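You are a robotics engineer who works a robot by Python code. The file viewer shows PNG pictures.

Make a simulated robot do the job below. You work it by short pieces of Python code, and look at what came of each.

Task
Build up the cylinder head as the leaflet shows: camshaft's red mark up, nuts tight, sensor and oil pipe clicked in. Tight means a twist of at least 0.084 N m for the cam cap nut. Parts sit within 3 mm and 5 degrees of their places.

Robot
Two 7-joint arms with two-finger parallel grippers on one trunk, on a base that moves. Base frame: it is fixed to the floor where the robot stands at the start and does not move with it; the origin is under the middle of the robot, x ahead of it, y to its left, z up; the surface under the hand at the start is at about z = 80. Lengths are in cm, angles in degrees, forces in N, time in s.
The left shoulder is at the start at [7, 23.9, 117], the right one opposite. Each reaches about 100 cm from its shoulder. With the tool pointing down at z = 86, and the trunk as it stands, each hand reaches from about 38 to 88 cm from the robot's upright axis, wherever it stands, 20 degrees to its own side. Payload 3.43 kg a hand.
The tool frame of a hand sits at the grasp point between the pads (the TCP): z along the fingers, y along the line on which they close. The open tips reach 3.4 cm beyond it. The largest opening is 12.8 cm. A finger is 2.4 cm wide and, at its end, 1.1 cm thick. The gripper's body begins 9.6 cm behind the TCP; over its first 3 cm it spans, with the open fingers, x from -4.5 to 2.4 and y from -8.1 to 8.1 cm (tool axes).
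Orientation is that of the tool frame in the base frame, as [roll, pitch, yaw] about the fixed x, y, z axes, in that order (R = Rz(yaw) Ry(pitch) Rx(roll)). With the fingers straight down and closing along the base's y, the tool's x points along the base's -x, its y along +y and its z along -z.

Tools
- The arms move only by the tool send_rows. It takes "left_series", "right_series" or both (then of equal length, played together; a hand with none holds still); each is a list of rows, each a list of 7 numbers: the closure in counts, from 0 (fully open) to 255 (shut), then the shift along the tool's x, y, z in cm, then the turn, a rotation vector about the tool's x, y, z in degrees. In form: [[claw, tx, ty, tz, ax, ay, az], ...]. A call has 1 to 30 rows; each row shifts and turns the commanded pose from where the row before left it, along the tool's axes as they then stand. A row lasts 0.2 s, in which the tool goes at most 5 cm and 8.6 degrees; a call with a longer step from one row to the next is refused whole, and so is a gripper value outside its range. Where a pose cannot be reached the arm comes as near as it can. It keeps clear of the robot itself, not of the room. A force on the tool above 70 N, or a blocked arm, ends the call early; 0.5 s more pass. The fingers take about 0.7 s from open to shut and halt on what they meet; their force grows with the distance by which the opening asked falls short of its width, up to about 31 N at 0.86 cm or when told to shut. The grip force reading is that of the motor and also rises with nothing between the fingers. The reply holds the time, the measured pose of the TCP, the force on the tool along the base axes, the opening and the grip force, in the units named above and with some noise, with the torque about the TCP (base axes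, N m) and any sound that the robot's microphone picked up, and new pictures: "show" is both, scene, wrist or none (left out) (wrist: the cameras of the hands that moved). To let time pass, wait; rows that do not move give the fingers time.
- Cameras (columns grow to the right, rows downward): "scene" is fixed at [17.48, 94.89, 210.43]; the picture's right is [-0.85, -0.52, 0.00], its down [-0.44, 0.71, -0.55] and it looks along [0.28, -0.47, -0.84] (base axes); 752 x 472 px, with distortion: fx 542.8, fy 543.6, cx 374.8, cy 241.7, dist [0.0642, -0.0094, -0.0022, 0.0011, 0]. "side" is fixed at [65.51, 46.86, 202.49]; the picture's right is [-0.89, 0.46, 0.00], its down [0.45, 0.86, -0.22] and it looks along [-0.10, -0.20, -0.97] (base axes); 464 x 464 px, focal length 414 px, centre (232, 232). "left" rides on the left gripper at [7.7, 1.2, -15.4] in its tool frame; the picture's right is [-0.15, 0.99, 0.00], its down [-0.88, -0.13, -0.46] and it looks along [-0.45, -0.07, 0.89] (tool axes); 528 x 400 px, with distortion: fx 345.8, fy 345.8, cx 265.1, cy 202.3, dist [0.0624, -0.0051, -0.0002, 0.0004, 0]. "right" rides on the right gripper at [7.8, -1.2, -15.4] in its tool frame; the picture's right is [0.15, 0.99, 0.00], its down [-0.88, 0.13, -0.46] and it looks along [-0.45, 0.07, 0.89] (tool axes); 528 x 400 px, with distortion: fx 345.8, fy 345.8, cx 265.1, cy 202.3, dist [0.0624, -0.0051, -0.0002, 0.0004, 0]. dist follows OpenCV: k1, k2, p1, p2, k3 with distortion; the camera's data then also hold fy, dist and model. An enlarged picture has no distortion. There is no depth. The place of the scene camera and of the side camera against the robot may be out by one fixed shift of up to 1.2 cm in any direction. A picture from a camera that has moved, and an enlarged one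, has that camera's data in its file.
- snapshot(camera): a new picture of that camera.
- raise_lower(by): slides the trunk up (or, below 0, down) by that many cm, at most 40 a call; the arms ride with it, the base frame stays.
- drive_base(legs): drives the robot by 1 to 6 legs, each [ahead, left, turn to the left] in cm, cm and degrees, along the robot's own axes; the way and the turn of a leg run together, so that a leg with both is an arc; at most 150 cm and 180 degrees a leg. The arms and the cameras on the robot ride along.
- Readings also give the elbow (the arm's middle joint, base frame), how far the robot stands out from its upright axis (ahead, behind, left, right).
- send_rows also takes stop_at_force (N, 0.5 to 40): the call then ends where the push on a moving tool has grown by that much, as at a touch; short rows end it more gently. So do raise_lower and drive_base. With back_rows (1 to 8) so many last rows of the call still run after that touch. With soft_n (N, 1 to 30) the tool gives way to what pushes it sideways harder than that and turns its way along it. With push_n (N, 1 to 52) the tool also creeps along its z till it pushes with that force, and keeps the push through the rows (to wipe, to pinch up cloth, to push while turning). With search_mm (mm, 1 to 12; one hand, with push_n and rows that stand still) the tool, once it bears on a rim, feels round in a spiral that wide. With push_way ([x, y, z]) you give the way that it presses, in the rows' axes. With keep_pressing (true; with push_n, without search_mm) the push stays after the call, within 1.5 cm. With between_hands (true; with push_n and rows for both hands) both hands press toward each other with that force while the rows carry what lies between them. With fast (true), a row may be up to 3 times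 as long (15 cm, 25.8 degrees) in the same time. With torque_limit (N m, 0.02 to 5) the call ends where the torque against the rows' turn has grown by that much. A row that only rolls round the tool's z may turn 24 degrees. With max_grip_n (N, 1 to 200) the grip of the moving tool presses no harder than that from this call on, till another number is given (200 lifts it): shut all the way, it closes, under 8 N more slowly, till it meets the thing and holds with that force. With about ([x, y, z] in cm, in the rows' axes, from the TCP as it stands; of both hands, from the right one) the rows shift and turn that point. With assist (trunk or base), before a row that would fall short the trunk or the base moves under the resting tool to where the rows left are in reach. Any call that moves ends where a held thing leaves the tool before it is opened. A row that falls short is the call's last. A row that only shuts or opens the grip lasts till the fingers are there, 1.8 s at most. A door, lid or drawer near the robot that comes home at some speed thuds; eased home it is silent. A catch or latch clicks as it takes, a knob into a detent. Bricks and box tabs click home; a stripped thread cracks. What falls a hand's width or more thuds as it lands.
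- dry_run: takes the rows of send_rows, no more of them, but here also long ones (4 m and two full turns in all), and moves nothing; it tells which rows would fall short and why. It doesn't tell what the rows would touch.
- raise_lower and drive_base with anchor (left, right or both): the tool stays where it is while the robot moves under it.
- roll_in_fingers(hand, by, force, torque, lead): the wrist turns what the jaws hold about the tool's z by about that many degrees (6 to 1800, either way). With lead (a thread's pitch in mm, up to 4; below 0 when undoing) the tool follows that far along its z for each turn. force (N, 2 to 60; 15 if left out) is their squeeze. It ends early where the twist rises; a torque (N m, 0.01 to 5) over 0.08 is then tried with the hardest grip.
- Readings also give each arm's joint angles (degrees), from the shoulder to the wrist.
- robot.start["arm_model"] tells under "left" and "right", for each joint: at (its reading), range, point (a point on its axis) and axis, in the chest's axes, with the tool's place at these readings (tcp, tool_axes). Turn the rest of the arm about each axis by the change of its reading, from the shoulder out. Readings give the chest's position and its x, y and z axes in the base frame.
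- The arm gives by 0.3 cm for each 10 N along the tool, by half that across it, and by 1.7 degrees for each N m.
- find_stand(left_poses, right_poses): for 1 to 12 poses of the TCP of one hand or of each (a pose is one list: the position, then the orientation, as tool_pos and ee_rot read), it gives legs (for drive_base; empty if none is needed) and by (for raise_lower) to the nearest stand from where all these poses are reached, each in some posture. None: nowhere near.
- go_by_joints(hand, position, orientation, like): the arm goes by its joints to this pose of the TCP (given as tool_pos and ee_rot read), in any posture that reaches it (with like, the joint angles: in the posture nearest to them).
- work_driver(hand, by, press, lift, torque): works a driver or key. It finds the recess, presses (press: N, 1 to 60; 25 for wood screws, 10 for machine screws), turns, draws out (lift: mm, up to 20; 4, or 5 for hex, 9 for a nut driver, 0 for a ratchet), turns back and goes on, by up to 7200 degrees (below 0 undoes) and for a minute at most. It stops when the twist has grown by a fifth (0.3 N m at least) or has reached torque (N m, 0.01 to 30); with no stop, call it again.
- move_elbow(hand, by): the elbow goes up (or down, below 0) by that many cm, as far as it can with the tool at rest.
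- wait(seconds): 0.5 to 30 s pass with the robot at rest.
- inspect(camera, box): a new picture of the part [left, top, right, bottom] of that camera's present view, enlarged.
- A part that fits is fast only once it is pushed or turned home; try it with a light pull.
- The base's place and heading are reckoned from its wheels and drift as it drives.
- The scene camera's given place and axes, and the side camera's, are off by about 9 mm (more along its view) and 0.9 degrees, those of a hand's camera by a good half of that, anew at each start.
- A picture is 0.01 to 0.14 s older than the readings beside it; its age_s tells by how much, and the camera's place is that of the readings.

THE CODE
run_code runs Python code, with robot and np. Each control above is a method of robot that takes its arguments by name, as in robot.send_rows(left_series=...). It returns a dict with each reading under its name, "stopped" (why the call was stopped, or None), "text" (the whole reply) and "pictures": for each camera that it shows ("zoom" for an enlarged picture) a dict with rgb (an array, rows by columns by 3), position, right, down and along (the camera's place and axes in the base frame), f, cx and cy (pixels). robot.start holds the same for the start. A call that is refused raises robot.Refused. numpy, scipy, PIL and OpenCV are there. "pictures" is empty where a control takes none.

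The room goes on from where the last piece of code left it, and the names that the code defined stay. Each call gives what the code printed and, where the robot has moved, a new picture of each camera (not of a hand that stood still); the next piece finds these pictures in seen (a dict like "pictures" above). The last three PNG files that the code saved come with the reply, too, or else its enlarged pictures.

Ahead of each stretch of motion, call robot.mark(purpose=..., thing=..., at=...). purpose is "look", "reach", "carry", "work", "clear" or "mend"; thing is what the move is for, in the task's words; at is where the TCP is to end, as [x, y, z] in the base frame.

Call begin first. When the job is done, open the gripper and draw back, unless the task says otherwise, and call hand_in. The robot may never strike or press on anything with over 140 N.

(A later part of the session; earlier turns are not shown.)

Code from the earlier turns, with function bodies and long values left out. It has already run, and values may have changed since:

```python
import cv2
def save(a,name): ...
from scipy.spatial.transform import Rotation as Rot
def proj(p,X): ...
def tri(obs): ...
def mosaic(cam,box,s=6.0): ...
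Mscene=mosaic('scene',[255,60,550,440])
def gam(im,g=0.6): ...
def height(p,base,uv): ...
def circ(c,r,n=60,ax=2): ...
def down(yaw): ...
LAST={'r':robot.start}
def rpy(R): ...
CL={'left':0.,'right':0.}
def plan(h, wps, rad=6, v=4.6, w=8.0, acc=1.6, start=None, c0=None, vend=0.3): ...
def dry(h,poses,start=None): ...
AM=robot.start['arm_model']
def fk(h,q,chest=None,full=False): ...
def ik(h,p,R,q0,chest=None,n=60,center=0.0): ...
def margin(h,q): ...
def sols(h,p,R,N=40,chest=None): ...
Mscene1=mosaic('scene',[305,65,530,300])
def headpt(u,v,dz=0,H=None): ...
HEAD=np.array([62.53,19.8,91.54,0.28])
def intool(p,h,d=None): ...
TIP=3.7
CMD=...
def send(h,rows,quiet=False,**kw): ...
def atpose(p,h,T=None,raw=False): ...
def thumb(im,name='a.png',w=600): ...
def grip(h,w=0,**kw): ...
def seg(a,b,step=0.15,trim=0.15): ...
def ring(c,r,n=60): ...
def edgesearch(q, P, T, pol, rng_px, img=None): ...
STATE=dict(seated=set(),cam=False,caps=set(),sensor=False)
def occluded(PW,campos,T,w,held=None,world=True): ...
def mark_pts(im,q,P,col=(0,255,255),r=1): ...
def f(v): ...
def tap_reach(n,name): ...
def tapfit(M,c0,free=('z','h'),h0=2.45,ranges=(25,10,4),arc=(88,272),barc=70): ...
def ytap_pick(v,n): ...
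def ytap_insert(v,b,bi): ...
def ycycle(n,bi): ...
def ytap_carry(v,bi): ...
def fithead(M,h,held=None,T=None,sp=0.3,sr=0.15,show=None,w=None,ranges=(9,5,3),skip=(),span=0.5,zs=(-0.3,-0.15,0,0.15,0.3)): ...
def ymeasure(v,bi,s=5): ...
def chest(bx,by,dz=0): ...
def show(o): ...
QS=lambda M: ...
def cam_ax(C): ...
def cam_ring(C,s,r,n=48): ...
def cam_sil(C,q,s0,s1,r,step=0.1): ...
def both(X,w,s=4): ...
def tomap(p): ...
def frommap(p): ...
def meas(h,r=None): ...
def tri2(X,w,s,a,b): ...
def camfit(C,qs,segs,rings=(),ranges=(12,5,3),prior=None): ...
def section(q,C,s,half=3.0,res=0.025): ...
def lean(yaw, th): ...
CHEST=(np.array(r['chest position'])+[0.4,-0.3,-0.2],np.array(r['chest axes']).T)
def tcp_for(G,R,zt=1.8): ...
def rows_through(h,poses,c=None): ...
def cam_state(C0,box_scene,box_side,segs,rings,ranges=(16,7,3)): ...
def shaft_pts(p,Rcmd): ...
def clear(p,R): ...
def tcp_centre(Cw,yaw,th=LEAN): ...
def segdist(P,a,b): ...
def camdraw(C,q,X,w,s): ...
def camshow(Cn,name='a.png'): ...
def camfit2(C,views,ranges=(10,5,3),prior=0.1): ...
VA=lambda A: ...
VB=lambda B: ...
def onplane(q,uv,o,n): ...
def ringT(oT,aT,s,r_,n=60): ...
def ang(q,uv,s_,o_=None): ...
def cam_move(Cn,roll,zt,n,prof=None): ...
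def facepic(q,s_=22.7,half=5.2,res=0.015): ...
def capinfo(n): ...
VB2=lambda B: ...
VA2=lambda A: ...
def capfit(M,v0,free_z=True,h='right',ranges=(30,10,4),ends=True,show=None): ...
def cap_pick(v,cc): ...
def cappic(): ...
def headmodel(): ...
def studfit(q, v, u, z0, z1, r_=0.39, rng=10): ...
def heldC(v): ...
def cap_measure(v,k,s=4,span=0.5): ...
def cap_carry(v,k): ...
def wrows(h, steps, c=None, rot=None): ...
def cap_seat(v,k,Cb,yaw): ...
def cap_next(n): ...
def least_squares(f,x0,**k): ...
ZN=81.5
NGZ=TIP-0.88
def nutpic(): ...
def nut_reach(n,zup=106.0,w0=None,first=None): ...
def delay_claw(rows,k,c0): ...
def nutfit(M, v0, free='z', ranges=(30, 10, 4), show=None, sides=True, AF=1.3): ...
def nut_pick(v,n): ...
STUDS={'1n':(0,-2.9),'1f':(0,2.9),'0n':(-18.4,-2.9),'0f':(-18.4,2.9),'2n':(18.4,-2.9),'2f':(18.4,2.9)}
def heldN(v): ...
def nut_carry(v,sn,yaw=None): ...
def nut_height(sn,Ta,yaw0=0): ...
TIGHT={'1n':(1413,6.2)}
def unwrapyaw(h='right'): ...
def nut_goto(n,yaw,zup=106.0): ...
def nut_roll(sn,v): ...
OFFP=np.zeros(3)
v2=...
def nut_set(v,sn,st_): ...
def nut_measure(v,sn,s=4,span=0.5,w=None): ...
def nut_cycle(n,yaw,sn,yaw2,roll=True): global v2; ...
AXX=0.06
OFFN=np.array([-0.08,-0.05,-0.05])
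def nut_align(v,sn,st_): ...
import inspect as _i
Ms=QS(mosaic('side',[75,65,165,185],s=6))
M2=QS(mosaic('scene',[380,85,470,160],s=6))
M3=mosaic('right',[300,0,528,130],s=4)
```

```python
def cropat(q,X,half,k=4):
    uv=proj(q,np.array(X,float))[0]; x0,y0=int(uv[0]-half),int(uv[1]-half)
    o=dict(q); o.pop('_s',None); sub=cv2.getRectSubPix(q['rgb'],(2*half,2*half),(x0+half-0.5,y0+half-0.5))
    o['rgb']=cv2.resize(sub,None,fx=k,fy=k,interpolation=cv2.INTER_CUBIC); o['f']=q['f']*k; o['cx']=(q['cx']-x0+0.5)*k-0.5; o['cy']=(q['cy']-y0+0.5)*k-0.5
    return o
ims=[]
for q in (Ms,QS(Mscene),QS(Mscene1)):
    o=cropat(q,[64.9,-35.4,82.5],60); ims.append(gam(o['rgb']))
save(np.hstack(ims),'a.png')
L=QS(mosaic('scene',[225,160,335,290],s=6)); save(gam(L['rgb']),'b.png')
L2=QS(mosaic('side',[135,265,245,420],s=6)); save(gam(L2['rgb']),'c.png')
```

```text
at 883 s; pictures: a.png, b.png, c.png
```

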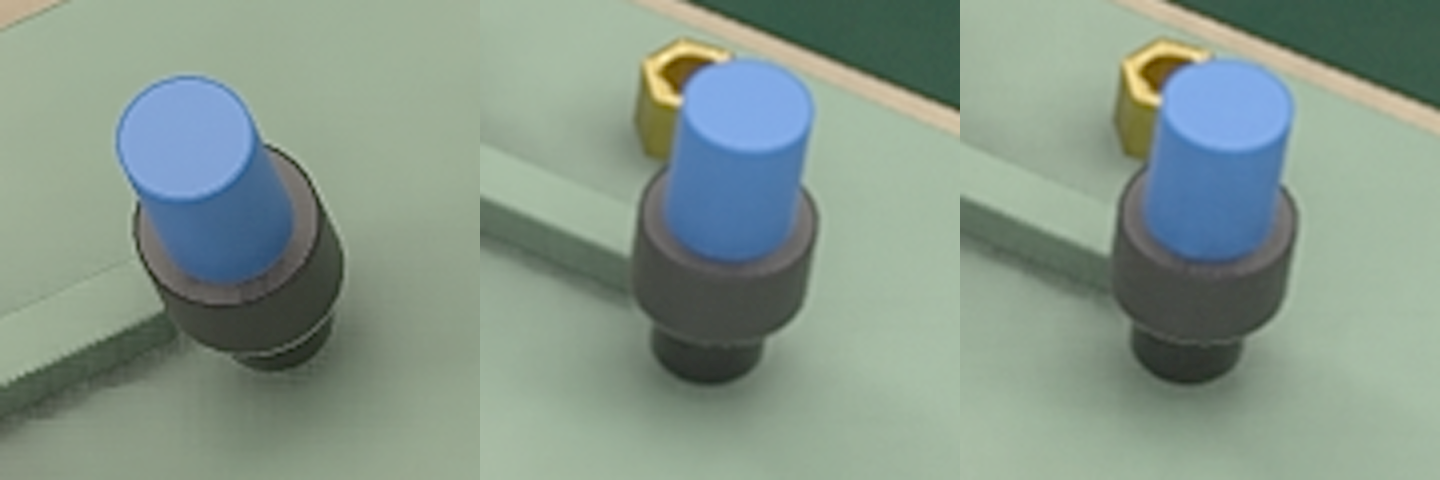

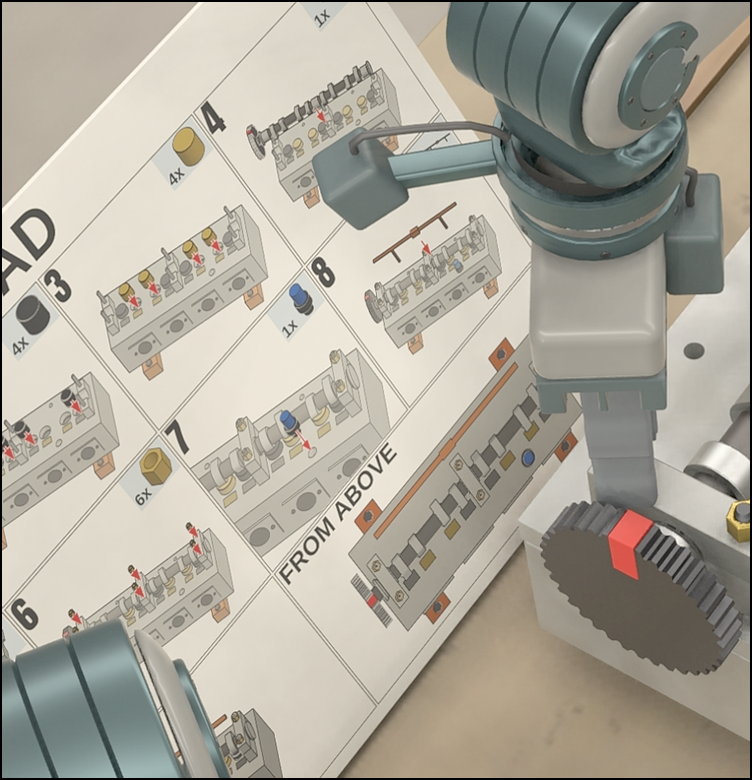

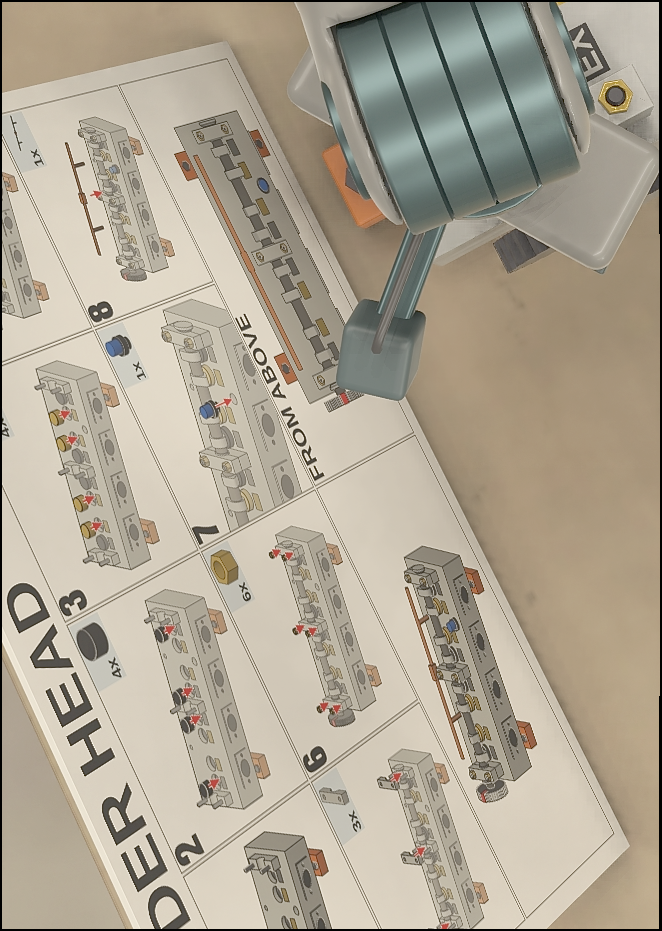

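```python
def cyl_edges(q,c,ax,parts):
    # parts: (kind, s0, s1/None, r, side) ; c on the axis, ax unit (up). ring side: 0 all, +1 half towards camera, -1 half away
    c=np.array(c,float); ax=np.array(ax,float); d=q['position']-c; e1=d-(d@ax)*ax; L=np.linalg.norm(e1); e1/=L; e2=np.cross(ax,e1); P=[];T=[]
    for kind,s0,s1,r,side in parts:
        if kind=='ring':
            a=np.radians(np.linspace(*side)); P.append(c+s0*ax+r*(np.cos(a)[:,None]*e1+np.sin(a)[:,None]*e2)); T.append(-np.sin(a)[:,None]*e1+np.cos(a)[:,None]*e2)
        else:
            s=np.linspace(s0,s1,side[1]); ca=min(r/L,1); sa=np.sqrt(1-ca*ca)
            for sg in side[0]: P.append(c+s[:,None]*ax+r*(ca*e1+sg*sa*e2)); T.append(np.tile(ax,(len(s),1)))
    return np.vstack(P),np.vstack(T)
def edges2(q,P,T,rg,thr=2.0):
    uv=proj(q,P); t=proj(q,P+0.01*T)-uv; t/=np.linalg.norm(t,axis=1)[:,None]; n=np.c_[-t[:,1],t[:,0]]
    if '_s' not in q: q['_s']=cv2.GaussianBlur(q['rgb'].astype(np.float32),(0,0),0.9)
    im=q['_s']; s=np.arange(-rg-1,rg+1.01,0.5)
    pr=cv2.remap(im,(uv[:,0:1]+n[:,0:1]*s).astype(np.float32),(uv[:,1:2]+n[:,1:2]*s).astype(np.float32),cv2.INTER_LINEAR); g=np.linalg.norm(np.gradient(pr,axis=1)*2,axis=2)/1.732
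    k=g[:,2:-2].argmax(1)+2; i=np.arange(len(P)); den=g[i,k-1]-2*g[i,k]+g[i,k+1]
    off=np.clip(0.5*(g[i,k-1]-g[i,k+1])/np.where(abs(den)<1e-9,-1e-9,den),-1,1); H,W=im.shape[:2]
    ok=(uv[:,0]>rg+4)&(uv[:,0]<W-rg-4)&(uv[:,1]>rg+4)&(uv[:,1]<H-rg-4)&(g[i,k]>thr)
    return uv+n*(s[k]+off*0.5)[:,None],n,ok
def mfit(model,x0,views,pw,ranges=(6,3,2)):
    x=np.array(x0,float); x0=x.copy(); pw=np.array(pw,float)
    for rg in ranges:
        D=[edges2(q,*model(x,q),rg) for q in views]
        f=lambda x:np.concatenate([((proj(q,model(x,q)[0][ok])-E[ok])*n[ok]).sum(1) for q,(E,n,ok) in zip(views,D)]+[(x-x0)*pw])
        s=least_squares(f,x,loss='cauchy',f_scale=max(0.6,rg/6)); x=s.x
    return x,round(float(np.mean(abs(s.fun[:-len(x)])<1)),2)
def senmodel(x,q):
    X,Y,z0,h1,h2,h3,rf,rc,rb=x
    return cyl_edges(q,[X,Y,z0],[0,0,1],[('ring',h3,None,rb,(0,350,36)),('ring',h2,None,rb,(-80,80,16)),('ring',h2,None,rc,(-110,110,24)),('ring',h1,None,rc,(-80,80,20)),('ring',0,None,rf,(-60,60,14)),('sil',h2+.2,h3-.2,rb,((1,-1),8)),('sil',h1+.2,h2-.2,rc,((1,-1),6))])
V=[Ms,QS(Mscene)]
xs,inl=mfit(senmodel,[64.93,-35.5,80.3,1.6,3.2,5.2,0.75,1.25,0.9],V,[0,0,3,.1,.1,.1,.1,.1,.1],ranges=(6,4,2,2)); print(xs,inl)
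ims=[]
for q in V:
    o=cropat(q,[64.9,-35.4,82.5],60); im=gam(o['rgb']).copy(); mark_pts(im,o,senmodel(xs,q)[0],(255,0,0),1); ims.append(im)
save(np.hstack(ims),'a.png')
```

```text
[ 64.96 -35.56  80.4    1.21   2.51   4.47   0.73   1.24   0.9 ] 0.91
at 883 s; pictures: a.png
```

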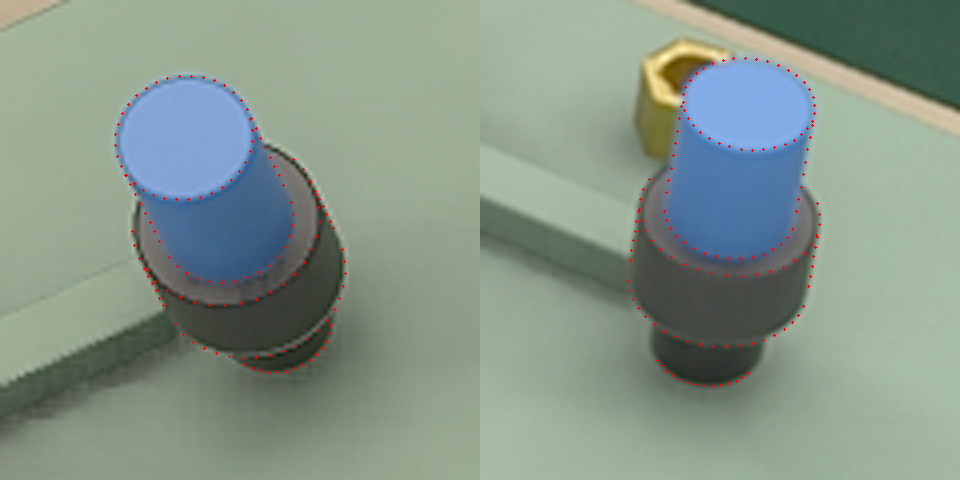

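```python
SEN=xs.copy()
ims=[]
for q in (Ms,QS(Mscene),M2):
    o=cropat(q,[70.75,-22.45,81.65],60); ims.append(gam(o['rgb']))
save(np.hstack(ims),'a.png')
ims=[]
for X in ([76.3,-13.2,80.85],[70.8,-6.4,81.7],[76.3,-31.6,80.85],[70.7,-38.4,81.7]):
    ims.append(np.vstack([gam(cropat(q,X,36)['rgb']) for q in (Ms,QS(Mscene))]))
save(np.hstack(ims),'b.png')
```

```text
at 883 s; pictures: a.png, b.png
```

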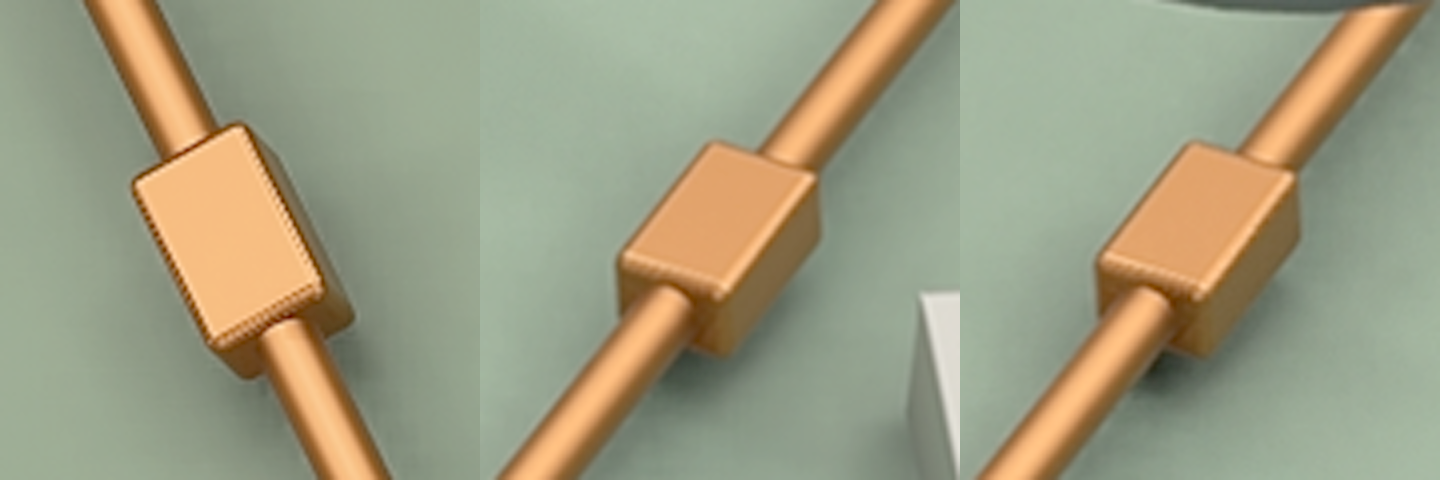

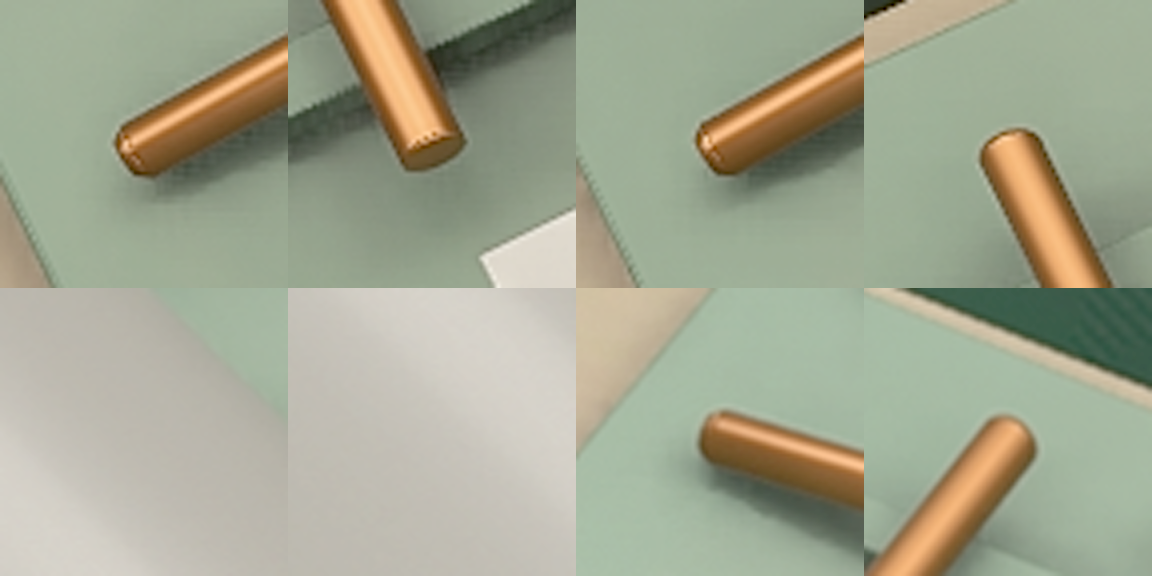

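```python
PD=dict(rt=0.45,rs=0.4,Ls=5.9,Lh=16.0,ba=1.2,bs=0.8,bn=0.8,us=9.2)
def pipe_pts(c,Rp,q,D=PD,step=0.25,block=True):
    # Rp columns: s (stub way), a (tube), n
    s,a,n=Rp.T; P=[];T=[];lab=[]
    def add(pt,l): P.append(pt[0]);T.append(pt[1]);lab.extend([l]*len(pt[0]))
    for u0,u1 in ((-15.6,-9.9),(-8.5,-2.2),(2.2,8.5),(9.9,15.6)):
        add(cyl_edges(q,c,a,[('sil',u0,u1,D['rt'],((1,-1),int((u1-u0)/step)))]),'t')
    for sg in (-1,1):
        b=c+sg*D['us']*a; add(cyl_edges(q,b,s,[('sil',1.0,D['Ls']-0.4,D['rs'],((1,-1),18))]),'s%d'%sg)
        e=b+D['Ls']*s; away=(q['position']-e)@s<0
        add(cyl_edges(q,b,s,[('ring',D['Ls'],None,D['rs']-0.17,(-45,45,5) if away else (135,225,5))]),'e%d'%sg)
        e=c+sg*D['Lh']*a; away=(q['position']-e)@a*sg<0
        add(cyl_edges(q,c,sg*a,[('ring',D['Lh'],None,D['rt']-0.03,(-45,45,5) if away else (135,225,5))]),'x%d'%sg)
    if block:
        h=np.array([D['bs'],D['ba'],D['bn']]); cam=(q['position']-c)@Rp; vis=lambda k,sg:sg*cam[k]>h[k]; vis0=(q['position']-q.get('_c0',c))
        for k in range(3):
            i,j=[m for m in range(3) if m!=k]
            for si in (-1,1):
                for sj in (-1,1):
                    if vis(i,si)!=vis(j,sj):
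                        t=np.linspace(-0.75,0.75,7) if k==1 else np.array([-0.8,-0.72,0.72,0.8]); L=np.zeros((len(t),3)); L[:,k]=t*h[k]; L[:,i]=si*(h[i]-0.03); L[:,j]=sj*(h[j]-0.03)
                        add((c+L@Rp.T,np.tile(Rp[:,k],(len(t),1))),'b')
    return np.vstack(P),np.vstack(T),np.array(lab)
def pipeR(x): return Rot.from_euler('yxz',[x[3],x[4],x[5]],degrees=True).as_matrix()
keys=['rt','rs','Ls','Lh','ba','bs','bn','us']
def pm(x,q):
    P,T,l=pipe_pts(x[:3],pipeR(x),q,dict(zip(keys,x[6:])))
    k=q['_keep'] if '_keep' in q else slice(None); return P[k],T[k]
x0=np.r_[70.75,-22.4,81.68,8,0,-0.2,[PD[k] for k in keys]]
V=[dict(Ms),QS(Mscene),dict(M2)]
for q,(lo,hi) in zip(V,((-50,0),(-50,-19),(-25,-13.6))):
    P,T,l=pipe_pts(x0[:3],pipeR(x0),q); q['_keep']=(P[:,1]>lo)&(P[:,1]<hi)
xp,inl=mfit(pm,x0,V,[0,0,0,0,0,0]+[.1]*8,ranges=(5,3,2)); print(xp[:6],dict(zip(keys,xp[6:].round(2))),inl)
ims=[]
for q in V:
    o=cropat(q,[70.75,-22.45,81.65],60); im=gam(o['rgb']).copy(); mark_pts(im,o,pm(xp,q)[0],(255,0,0),1); ims.append(im)
save(np.hstack(ims),'a.png')
print(AM['right']['range'],CHEST, LAST['r']['right_joint angles'])
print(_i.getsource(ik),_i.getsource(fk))
```

```text
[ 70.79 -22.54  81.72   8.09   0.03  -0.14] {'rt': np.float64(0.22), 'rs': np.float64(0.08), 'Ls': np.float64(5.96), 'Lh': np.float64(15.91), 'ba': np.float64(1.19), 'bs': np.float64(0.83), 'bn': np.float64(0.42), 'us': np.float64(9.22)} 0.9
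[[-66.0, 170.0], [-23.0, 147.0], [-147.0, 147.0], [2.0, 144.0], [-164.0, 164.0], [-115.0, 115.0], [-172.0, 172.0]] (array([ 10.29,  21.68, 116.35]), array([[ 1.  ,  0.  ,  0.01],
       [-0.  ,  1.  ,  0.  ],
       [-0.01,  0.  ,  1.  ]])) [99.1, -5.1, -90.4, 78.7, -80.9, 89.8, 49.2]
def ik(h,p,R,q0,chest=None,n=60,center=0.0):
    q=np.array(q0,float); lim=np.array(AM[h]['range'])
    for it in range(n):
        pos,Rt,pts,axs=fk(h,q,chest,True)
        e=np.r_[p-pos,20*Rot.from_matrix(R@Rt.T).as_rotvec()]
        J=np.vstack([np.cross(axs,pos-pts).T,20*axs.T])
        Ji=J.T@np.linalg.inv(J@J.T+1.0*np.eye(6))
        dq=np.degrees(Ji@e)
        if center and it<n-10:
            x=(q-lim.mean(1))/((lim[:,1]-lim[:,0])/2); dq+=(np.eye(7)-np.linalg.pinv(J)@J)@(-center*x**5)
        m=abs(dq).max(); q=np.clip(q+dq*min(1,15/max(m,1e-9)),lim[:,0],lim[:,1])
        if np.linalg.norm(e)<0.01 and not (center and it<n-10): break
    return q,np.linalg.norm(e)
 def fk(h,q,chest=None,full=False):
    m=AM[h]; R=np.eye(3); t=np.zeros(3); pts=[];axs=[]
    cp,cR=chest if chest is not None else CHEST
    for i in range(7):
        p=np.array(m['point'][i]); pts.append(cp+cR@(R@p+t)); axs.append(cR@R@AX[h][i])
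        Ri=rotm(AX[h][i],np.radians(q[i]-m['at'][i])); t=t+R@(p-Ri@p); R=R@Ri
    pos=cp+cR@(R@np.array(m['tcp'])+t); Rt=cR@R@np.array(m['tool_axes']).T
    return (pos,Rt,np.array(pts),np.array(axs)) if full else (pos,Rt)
at 883 s; pictures: a.png
```

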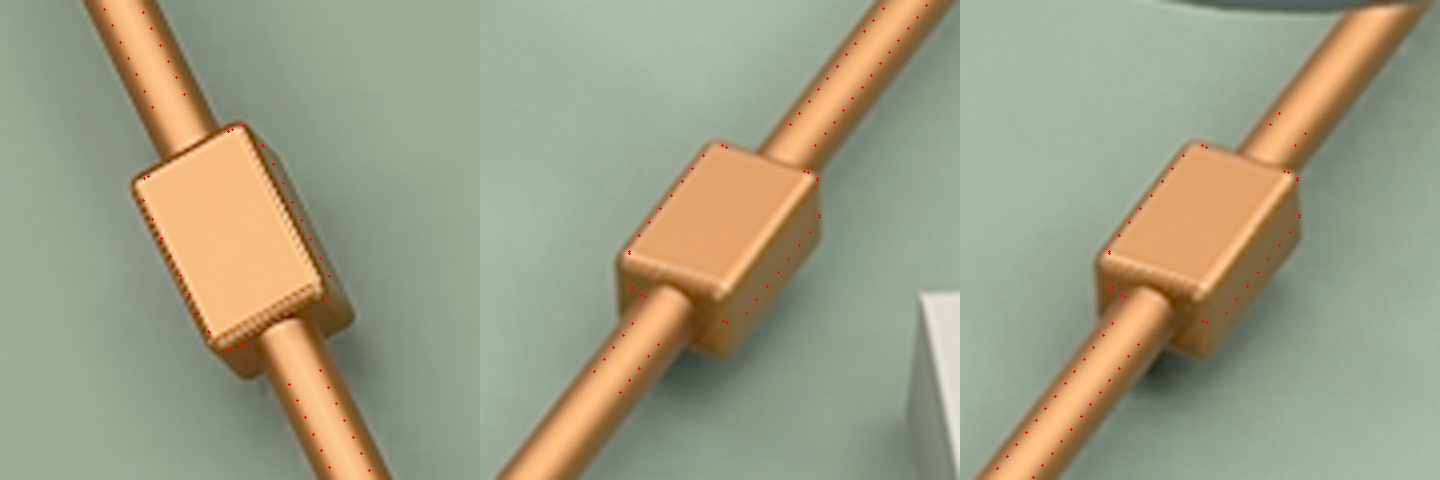

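```python
def orange(q):
    o=dict(q); im=q['rgb'].astype(np.float32); y=np.clip((im[...,0]-im[...,1])/(im[...,0]+im[...,1]+10)+0.03,0,0.16)*1500
    o['_s']=cv2.GaussianBlur(np.repeat(y[...,None],3,2).astype(np.float32),(0,0),0.9); return o
VO=[orange(q) for q in V]
xp,inl=mfit(pm,x0,VO,[0,0,0,0,0,0]+[.1]*8,ranges=(6,3,2)); print(xp[:6],dict(zip(keys,xp[6:].round(2).tolist())),inl)
ims=[]
for q in V:
    o=cropat(q,[70.75,-22.45,81.65],60); im=gam(o['rgb']).copy(); mark_pts(im,o,pm(xp,q)[0],(255,0,0),1); ims.append(im)
save(np.hstack(ims),'a.png')
ims=[]
for X in ([76.3,-13.2,80.85],[70.8,-6.4,81.7],[76.3,-31.6,80.85],[70.7,-38.4,81.7]):
    col=[]
    for q in V[:2]:
        o=cropat(q,X,36); im=gam(o['rgb']).copy(); mark_pts(im,o,pm(xp,q)[0],(255,0,0),1); col.append(im)
    ims.append(np.vstack(col))
save(np.hstack(ims),'b.png')
```

```text
[ 70.8  -22.43  81.56   7.89   0.09  -0.14] {'rt': 0.44, 'rs': 0.4, 'Ls': 5.87, 'Lh': 16.04, 'ba': 1.38, 'bs': 0.87, 'bn': 0.64, 'us': 9.22} 1.0
at 883 s; pictures: a.png, b.png
```

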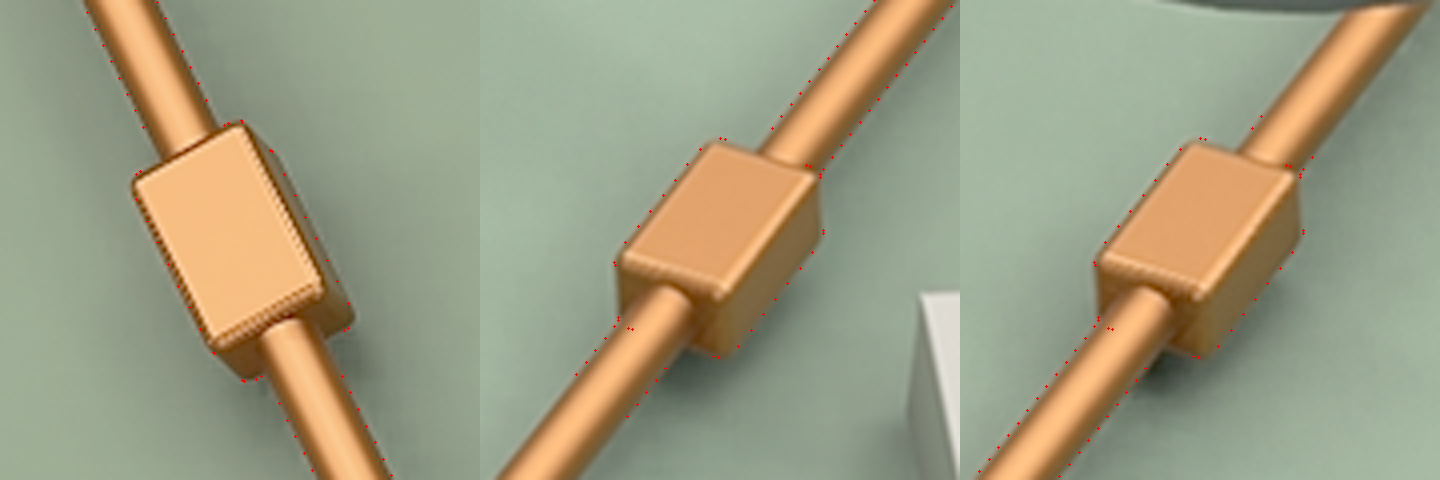

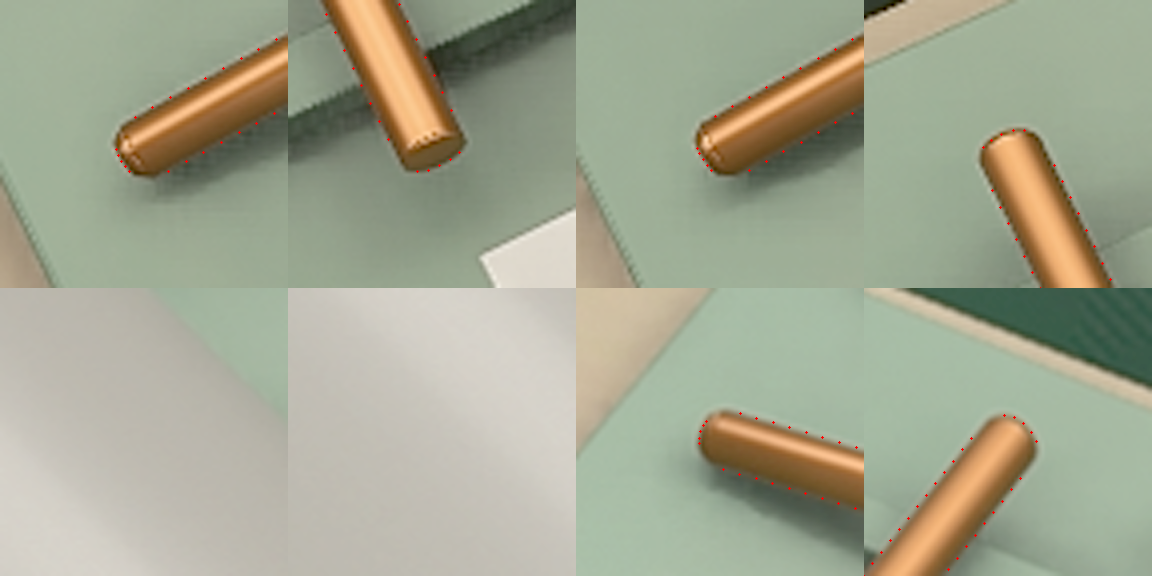

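```python
PD.update(rt=0.4,rs=0.37,Ls=5.85,Lh=16.0,ba=1.35,bs=0.83,bn=0.6,us=9.2); XP=xp[:6].copy()
Ex=lambda ax,a:Rot.from_euler(ax,a,degrees=True).as_matrix()
print([ (k,v) for k,v in LAST['r'].items() if 'chest' in k])
def pk_pl(phi,th,yaw,du=0,flip=False,d=0.4,h=4.5):
    Rk=Ex('z',XP[5])@Ex('y',-phi)@Ex('x',th)@down(yaw); c=XP[:3]+pipeR(XP)[:,1]*du; pk=c-Rk[:,2]*(TIP-d)
    Rf=Ex('z',HEAD[3]+(180 if flip else 0))@Ex('y',90); G=Rf@pipeR(XP).T
    return (pk,Rk),(headpt(0,5.9,h)+G@(pk-XP[:3]),G@Rk)
for phi,th,du,flip in [(-7.9,30,0,0),(-7.9,45,0,0),(-7.9,60,0,0),(28,0,-2.8,0),(28,20,-2.8,0),(28,35,-2.8,0),(28,0,2.8,1)]:
    for yaw in (90,-90):
        A_,B_=pk_pl(phi,th,yaw,du,flip); s1=sols('right',*A_,N=12); s2=sols('right',*B_,N=16)
        print(phi,th,flip,yaw,'pick',[(q.round(0).tolist(),round(margin('right',q))) for q in s1[:1]],'place',[(q.round(0).tolist(),round(margin('right',q))) for q in s2[:2]])
```

```text
[('chest position', [9.68, 22.31, 116.9]), ('chest axes', [[1.0, -0.0042, -0.0037], [0.0041, 1.0, -0.0026], [0.0037, 0.0026, 1.0]])]
-7.9 30 0 90 pick [([77.0, 59.0, -88.0, 68.0, -62.0, 83.0, -84.0], 32)] place []
-7.9 30 0 -90 pick [([67.0, 58.0, -70.0, 68.0, 110.0, -89.0, -81.0], 26)] place []
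-7.9 45 0 90 pick [([68.0, 58.0, -77.0, 57.0, -52.0, 89.0, -94.0], 26)] place [([73.0, 15.0, -87.0, 41.0, -14.0, 109.0, -14.0], 6), ([87.0, 10.0, -135.0, 41.0, -157.0, -110.0, 147.0], 5)]
-7.9 45 0 -90 pick [([69.0, 58.0, -78.0, 57.0, -51.0, 89.0, 86.0], 26)] place [([80.0, 14.0, -110.0, 41.0, 3.0, 108.0, 157.0], 7), ([86.0, 11.0, -131.0, 41.0, -160.0, -110.0, -31.0], 4)]
-7.9 60 0 90 pick [([53.0, 50.0, -45.0, 42.0, 121.0, -104.0, 82.0], 11)] place [([69.0, 28.0, -82.0, 64.0, -15.0, 85.0, -10.0], 30), ([62.0, 26.0, -67.0, 64.0, -27.0, 88.0, -2.0], 27)]
-7.9 60 0 -90 pick [([66.0, 54.0, -83.0, 42.0, -34.0, 95.0, 75.0], 20)] place [([84.0, 26.0, -114.0, 64.0, 10.0, 84.0, 154.0], 18), ([51.0, 17.0, -35.0, 64.0, 129.0, -99.0, 12.0], 16)]
28 0 0 90 pick [([39.0, 70.0, -44.0, 112.0, 58.0, -70.0, 128.0], 32)] place []
28 0 0 -90 pick [([65.0, 75.0, -78.0, 113.0, 60.0, -60.0, -46.0], 31)] place []
28 20 0 90 pick [([37.0, 75.0, -44.0, 101.0, 89.0, -54.0, 102.0], 43)] place [([90.0, 10.0, -104.0, 44.0, -32.0, 112.0, -42.0], 3)]
28 20 0 -90 pick [([23.0, 69.0, -23.0, 101.0, 83.0, -63.0, -79.0], 43)] place [([93.0, 10.0, -112.0, 44.0, -25.0, 110.0, 135.0], 5)]
28 35 0 90 pick [([56.0, 77.0, -71.0, 88.0, -57.0, 49.0, -108.0], 56)] place [([87.0, 21.0, -96.0, 57.0, -30.0, 98.0, -36.0], 17)]
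28 35 0 -90 pick [([61.0, 77.0, -78.0, 88.0, -55.0, 48.0, 71.0], 56)] place [([92.0, 20.0, -109.0, 57.0, -20.0, 96.0, 138.0], 19), ([76.0, 20.0, -70.0, 57.0, 132.0, -106.0, -26.0], 9)]
28 0 1 90 pick [([45.0, 67.0, -52.0, 117.0, 54.0, -74.0, 136.0], 27)] place [([104.0, 17.0, -113.0, 135.0, 39.0, -95.0, 33.0], 9), ([116.0, 10.0, -126.0, 135.0, -139.0, 85.0, -134.0], 9)]
28 0 1 -90 pick [([59.0, 69.0, -70.0, 117.0, 55.0, -68.0, -39.0], 27)] place [([115.0, 11.0, -125.0, 135.0, 41.0, -86.0, -135.0], 9), ([108.0, 15.0, -117.0, 135.0, -140.0, 92.0, 37.0], 9)]
at 883 s; pictures: none, as the robot has not moved
```

```python
print(OFFP,OFFN,AXX,TIP,ZN,NGZ)
SEN0=np.array([SEN[0],SEN[1],80.35]); SGZ=TIP+2.5+0.25   # foot's end in the tool z when gripped
p0,R0=CMD['right']; y0=rpy(R0)[2]; yaw=90; Rc=down(yaw); Y=lambda f:down(y0+(yaw-y0)*f)
hov=np.r_[SEN0[:2]-Rc[:2,0]*AXX,SEN0[2]+SGZ+2.8]+OFFP
a=np.array([p0[0],p0[1],106.0]); e=np.r_[hov[0],hov[1]+2,104.0]
W=[(a,Y(0.04),2.15),((a+e)/2,Y(0.5),2.9),(e,Y(0.92),3.2),(hov+[0,0,6],Rc,3.2),(hov+[0,0,0.8],Rc,3.2)]
rows,P,Rr=plan('right',W,rad=[(2.5,4),(1,1),(9,6),(2,3)],start=CMD['right'],vend=0.6)
print(len(rows),np.round(P[:6],1),[round(r_[0]) for r_ in rows])
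t=dry('right',[(P[i],Rr[i]) for i in range(2,len(P),2)]+[(hov-[0,0,3],Rc)],start=CMD['right'])['text']; print(t)
if t.startswith('every'):
    robot.mark(purpose='reach',thing='sensor',at=(hov-[0,0,2.8]).tolist())
    c=rows[-1][0]; r=send('right',rows+[[c,0,0,dz,0,0,0] for dz in (0.45,0.25,0.1)])
    Mh=mosaic('right',[200,90,335,215],s=6); save(gam(Mh['rgb'],0.8),'a.png')
```

```text
[0. 0. 0.] [-0.08 -0.05 -0.05] 0.06 3.7 81.5 2.8200000000000003
22 [[ 65.4  38.2 100.6]
 [ 65.4  38.2 101.7]
 [ 65.4  38.  104.4]
 [ 65.4  34.4 105.9]
 [ 65.3  29.8 105.8]
 [ 65.3  25.2 105.6]] [212, 212, 211, 209, 207, 205, 203, 201, 199, 197, 196, 196, 195, 194, 193, 193, 192, 191, 191, 191, 191, 191]
every row is in reach
t=888.7 stop=None pos=[65.36, -35.23, 89.39] cmd=[ 64.96 -35.62  89.6 ] rot=[-179.9, -0.2, 90.4] F=[-0.6, 0.3, 0.0] T=[-0.03, 0.02, 0.05] w=3.23 gf=0.1 J=[82, 72, -86, 89, -92, 86, -74]
at 889 s; pictures: scene, right, side, a.png
```

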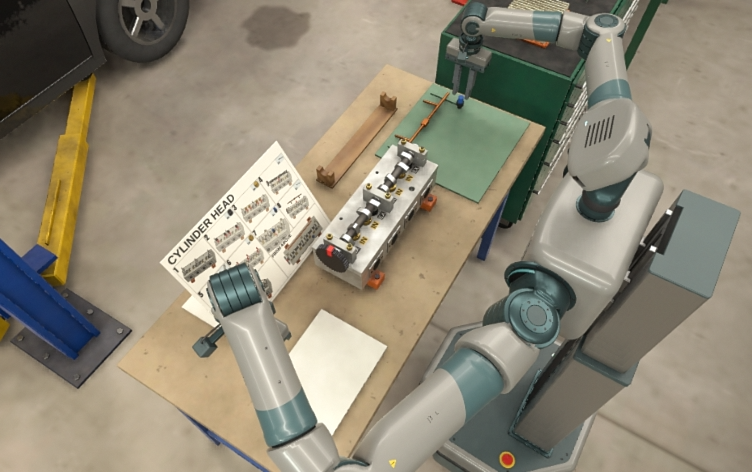

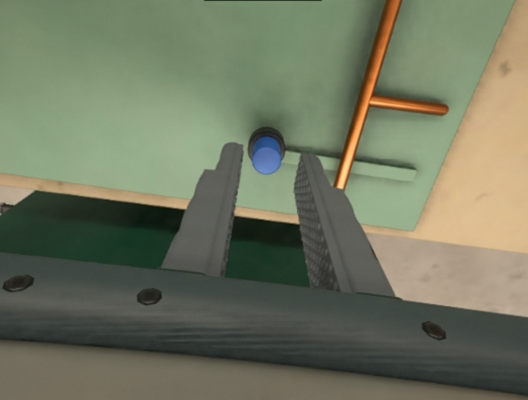

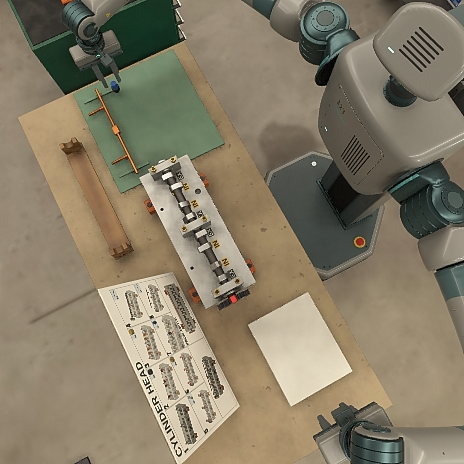

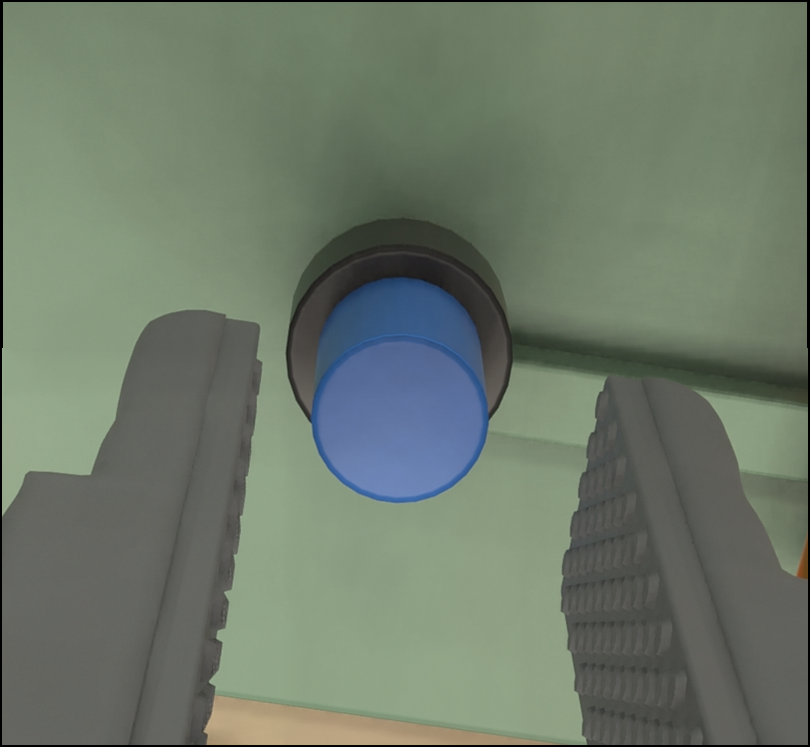

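```python
SD=dict(h1=1.2,h2=2.5,h3=4.5,rf=0.78,rc=1.25,rb=0.9)
def senfit(M,v0,free='',held=False,ranges=(20,8,3),show=None,dims=False):
    q=intool(M,'right'); A=40 if held else 100
    def model(x,q):
        D=dict(SD); 
        if dims: D.update(h1=x[5],h3=x[6],rc=x[7],rb=x[8])
        ax=np.array([np.sin(np.radians(x[3])),np.sin(np.radians(x[4])),-1.]); ax/=np.linalg.norm(ax)
        parts=[('ring',D['h3'],None,D['rb'],(130,230,24)),('ring',D['h2'],None,D['rb'],(-45,45,16)),('ring',D['h1'],None,D['rc'],(-A*0.7,A*0.7,20)),('ring',D['h2']-0.04,None,D['rc'],(-A,A,20))]
        if not held: parts+=[('ring',D['h3'],None,D['rb'],(90,130,8)),('ring',D['h3'],None,D['rb'],(230,270,8)),('sil',D['h2']+.3,D['h3']-.3,D['rb'],((1,-1),8))]
        return cyl_edges(q,x[:3],ax,parts)
    x0=np.r_[v0,[SD['h1'],SD['h3'],SD['rc'],SD['rb']] if dims else []]
    pw=[0,0,0.5 if 'z' in free else 1000,0.2 if 't' in free else 1000,1000]+([.5]*4 if dims else [])
    x,inl=mfit(model,x0,[q],pw,ranges=ranges)
    if show is not None: mark_pts(show,q,model(x,q)[0],(255,0,0),1)
    return x,inl
zz=(meas('right')[0][2]+CMD['right'][0][2])/2-SEN0[2]; print(zz)
im=gam(Mh['rgb'],0.8).copy()
vs,inl=senfit(Mh,[AXX,0,zz,0,0]); print(vs,inl)
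vs2,inl=senfit(Mh,vs,free='z',ranges=(6,3)); print(vs2,inl)
vs3,inl=senfit(Mh,vs,dims=True,ranges=(6,3),show=im); print(vs3,inl)
save(im,'a.png')
Mp=mosaic('right',[325,0,460,200],s=4); TMp=CMD['right']; save(gam(Mp['rgb'],0.8),'b.png')
```

```text
9.137053078865307
[ 0.06 -0.16  9.14 -0.    0.  ] 0.49
[ 0.17 -0.17  8.89 -0.    0.  ] 0.79
[ 0.09 -0.16  9.14 -0.    0.    1.36  4.53  1.27  0.91] 0.96
at 889 s; pictures: a.png, b.png
```

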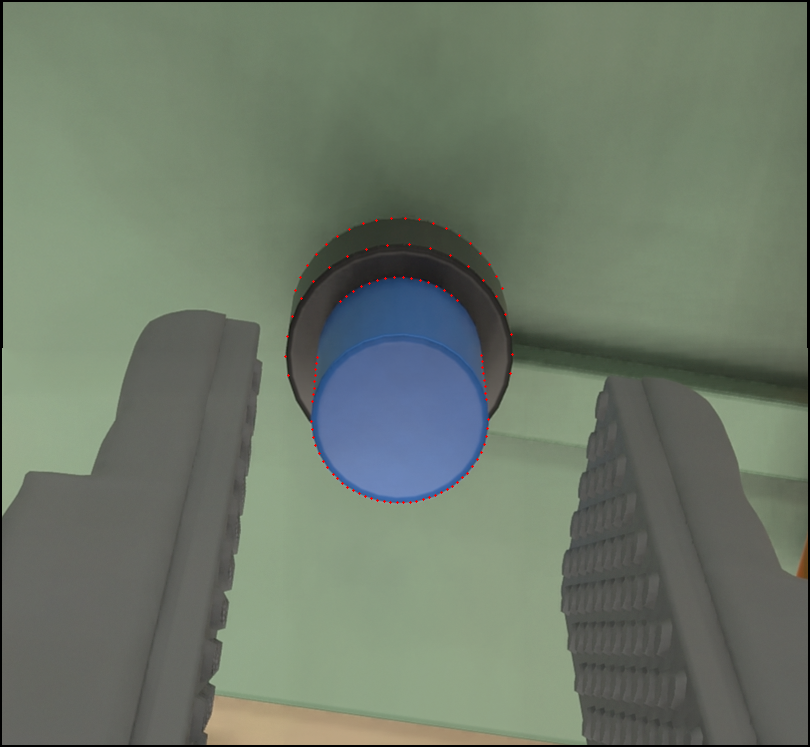

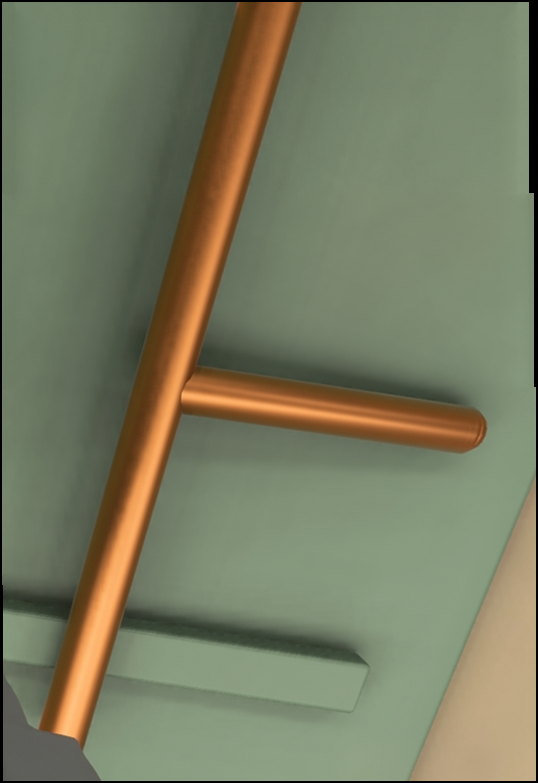

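```python
SD.update(h1=1.36,h3=4.53,rc=1.265,rb=0.905)
c=CL['right']; dx,dy,dz=0.04,-0.17,9.1-SGZ
r=send('right',[[c,dx*.5,dy*.4,dz*.2,0,0,0],[c,dx*.5,dy*.4,dz*.33,0,0,0],[c,0,dy*.2,dz*.32,0,0,0],[c,0,0,dz*.15,0,0,0]],stop_at_force=4)
senpic=lambda:mosaic('right',[215,105,320,205],s=6)
if not r['stopped']:
    v1,i1=senfit(senpic(),[AXX,0,SGZ,0,0],held=True,free='',ranges=(16,6,3)); print(v1,i1)
    if abs(v1[1])<0.15:
        r=grip('right')
        Mh=senpic(); im=gam(Mh['rgb'],0.8).copy(); vS,i2=senfit(Mh,[v1[0],0,SGZ,0,0],held=True,free='t',ranges=(12,6,3),show=im); print(vS,i2); save(im,'a.png')
```

```text
t=890.3 stop=None pos=[65.26, -35.17, 86.6] cmd=[ 64.79 -35.58  86.95] rot=[-179.9, -0.1, 90.4] F=[-0.1, 0.7, -0.3] T=[0.03, -0.03, 0.0] w=3.23 gf=0.0 J=[80, 72, -87, 89, -93, 83, -74]
[ 0.02 -0.03  6.45  0.   -0.  ] 0.99
t=890.9 stop=None pos=[65.24, -35.2, 86.64] cmd=[ 64.79 -35.58  86.95] rot=[-179.9, -0.1, 90.4] F=[-0.1, -0.5, 0.6] T=[0.0, 0.03, 0.01] w=1.66 gf=30.8 J=[80, 72, -87, 89, -93, 83, -74]
[0.07 0.01 6.45 0.23 0.  ] 0.78
at 891 s; pictures: scene, right, side, a.png
```

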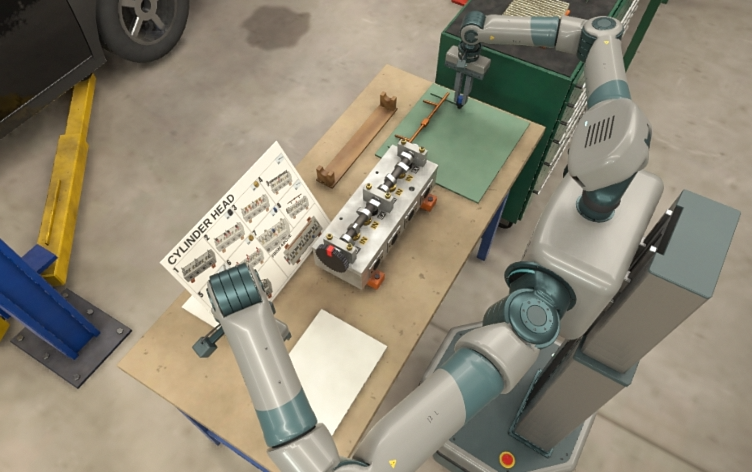

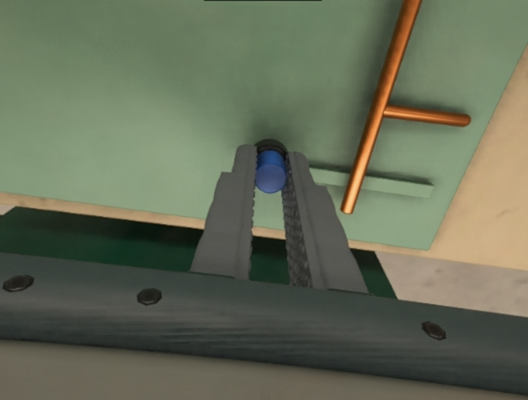

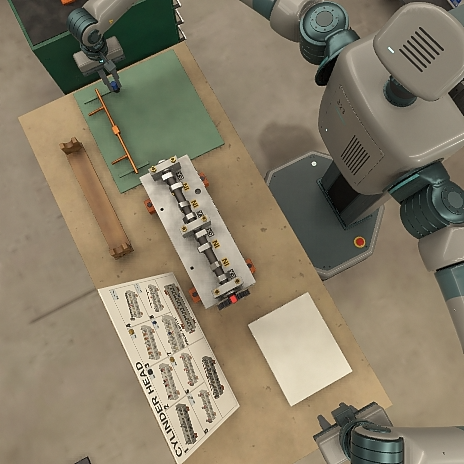

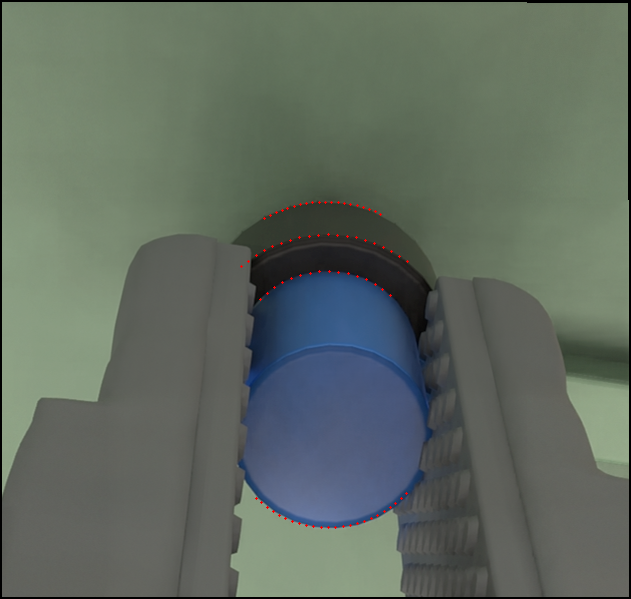

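```python
vS,i2=senfit(Mh,[vS[0],0,6.33,0,0],held=True,free='t',ranges=(6,3)); print(vS,i2)
p,R=CMD['right']; Rp=down(90.0); SH=headpt(-9.2,-5.2,0)
t=SH+[0,0,0.8]-Rp@vS[:3]+OFFN
robot.mark(purpose='carry',thing='sensor',at=[t[0],t[1],t[2]-2.0])
rows,P,Rr=plan('right',[([p[0],p[1],106.8],R),([t[0],t[1],106.8],Rp),(t+[0,0,0.8],Rp)],rad=[(13,9),(5,4)],start=CMD['right'],vend=0.6)
print(np.round(P,1).tolist())
tt=dry('right',[(P[i],Rr[i]) for i in range(2,len(P),2)]+[(t-[0,0,2.5],Rp)],start=CMD['right'])['text']; print(tt)
heldS=lambda v:(lambda B:(np.hypot(B[...,0]-v[0],B[...,1])<1.4)&(B[...,2]>v[2]-4.6)&(B[...,2]<v[2]+0.1))
def sen_measure(s=4,span=0.5):
    M=mosaic('right',[60,0,470,275],s=s); im=gam(M['rgb']).copy()
    Ta,d,info=fithead(M,'right',heldS(vS),show=im,span=span); q=atpose(M,'right',Ta)
    mark_pts(im,q,circ(SH,0.845,24),(0,255,255),1); st_=(SH-Ta[0])@Ta[1]
    print('  d',d,info,'hole',st_); return st_,Ta,d,im
if tt.startswith('every'):
    r=send('right',rows+[[255.,0,0,dz,0,0,0] for dz in (0.45,0.25,0.1)])
    st_,Ta,d,im=sen_measure(); thumb(im,w=1000)
    Mh=senpic(); im=gam(Mh['rgb'],0.8).copy(); print(senfit(Mh,vS,held=True,free='t',ranges=(12,6,3),show=im)); save(im,'b.png')
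```

```text
[0.09 0.01 6.33 0.7  0.  ] 0.8
[[64.8, -35.6, 87.0], [64.8, -35.6, 88.0], [64.8, -35.6, 90.6], [64.8, -35.6, 94.7], [64.7, -35.1, 99.1], [64.5, -33.5, 103.3], [63.9, -30.2, 106.2], [63.3, -25.8, 106.8], [62.6, -21.4, 106.8], [61.8, -16.9, 106.8], [61.1, -12.5, 106.8], [60.4, -8.0, 106.8], [59.7, -3.6, 106.8], [59.0, 0.8, 106.8], [58.3, 5.3, 106.8], [57.7, 9.3, 105.8], [57.5, 10.5, 102.8], [57.5, 10.5, 100.6], [57.5, 10.5, 99.5]]
every row is in reach
t=896.0 stop=None pos=[57.93, 10.94, 98.54] cmd=[57.53 10.46 98.72] rot=[-179.9, -0.1, 90.4] F=[-0.2, -0.6, -0.2] T=[-0.04, 0.0, -0.02] w=1.69 gf=31.4 J=[93, 33, -85, 122, -85, 94, -1]
  d [ 0.23  0.13 -0.08  0.01 -0.01  0.23] {'l1': (17, 0.3), 'l3': (32, 0.1), 'l4': (32, 0.2), 'out': (67, 0.7), 'p1': (30, 1.1)} hole [ 0.01 -0.15  7.  ]
(array([0.1 , 0.01, 6.33, 0.84, 0.  ]), 0.78)
at 896 s; pictures: scene, right, side, a.png, b.png
```

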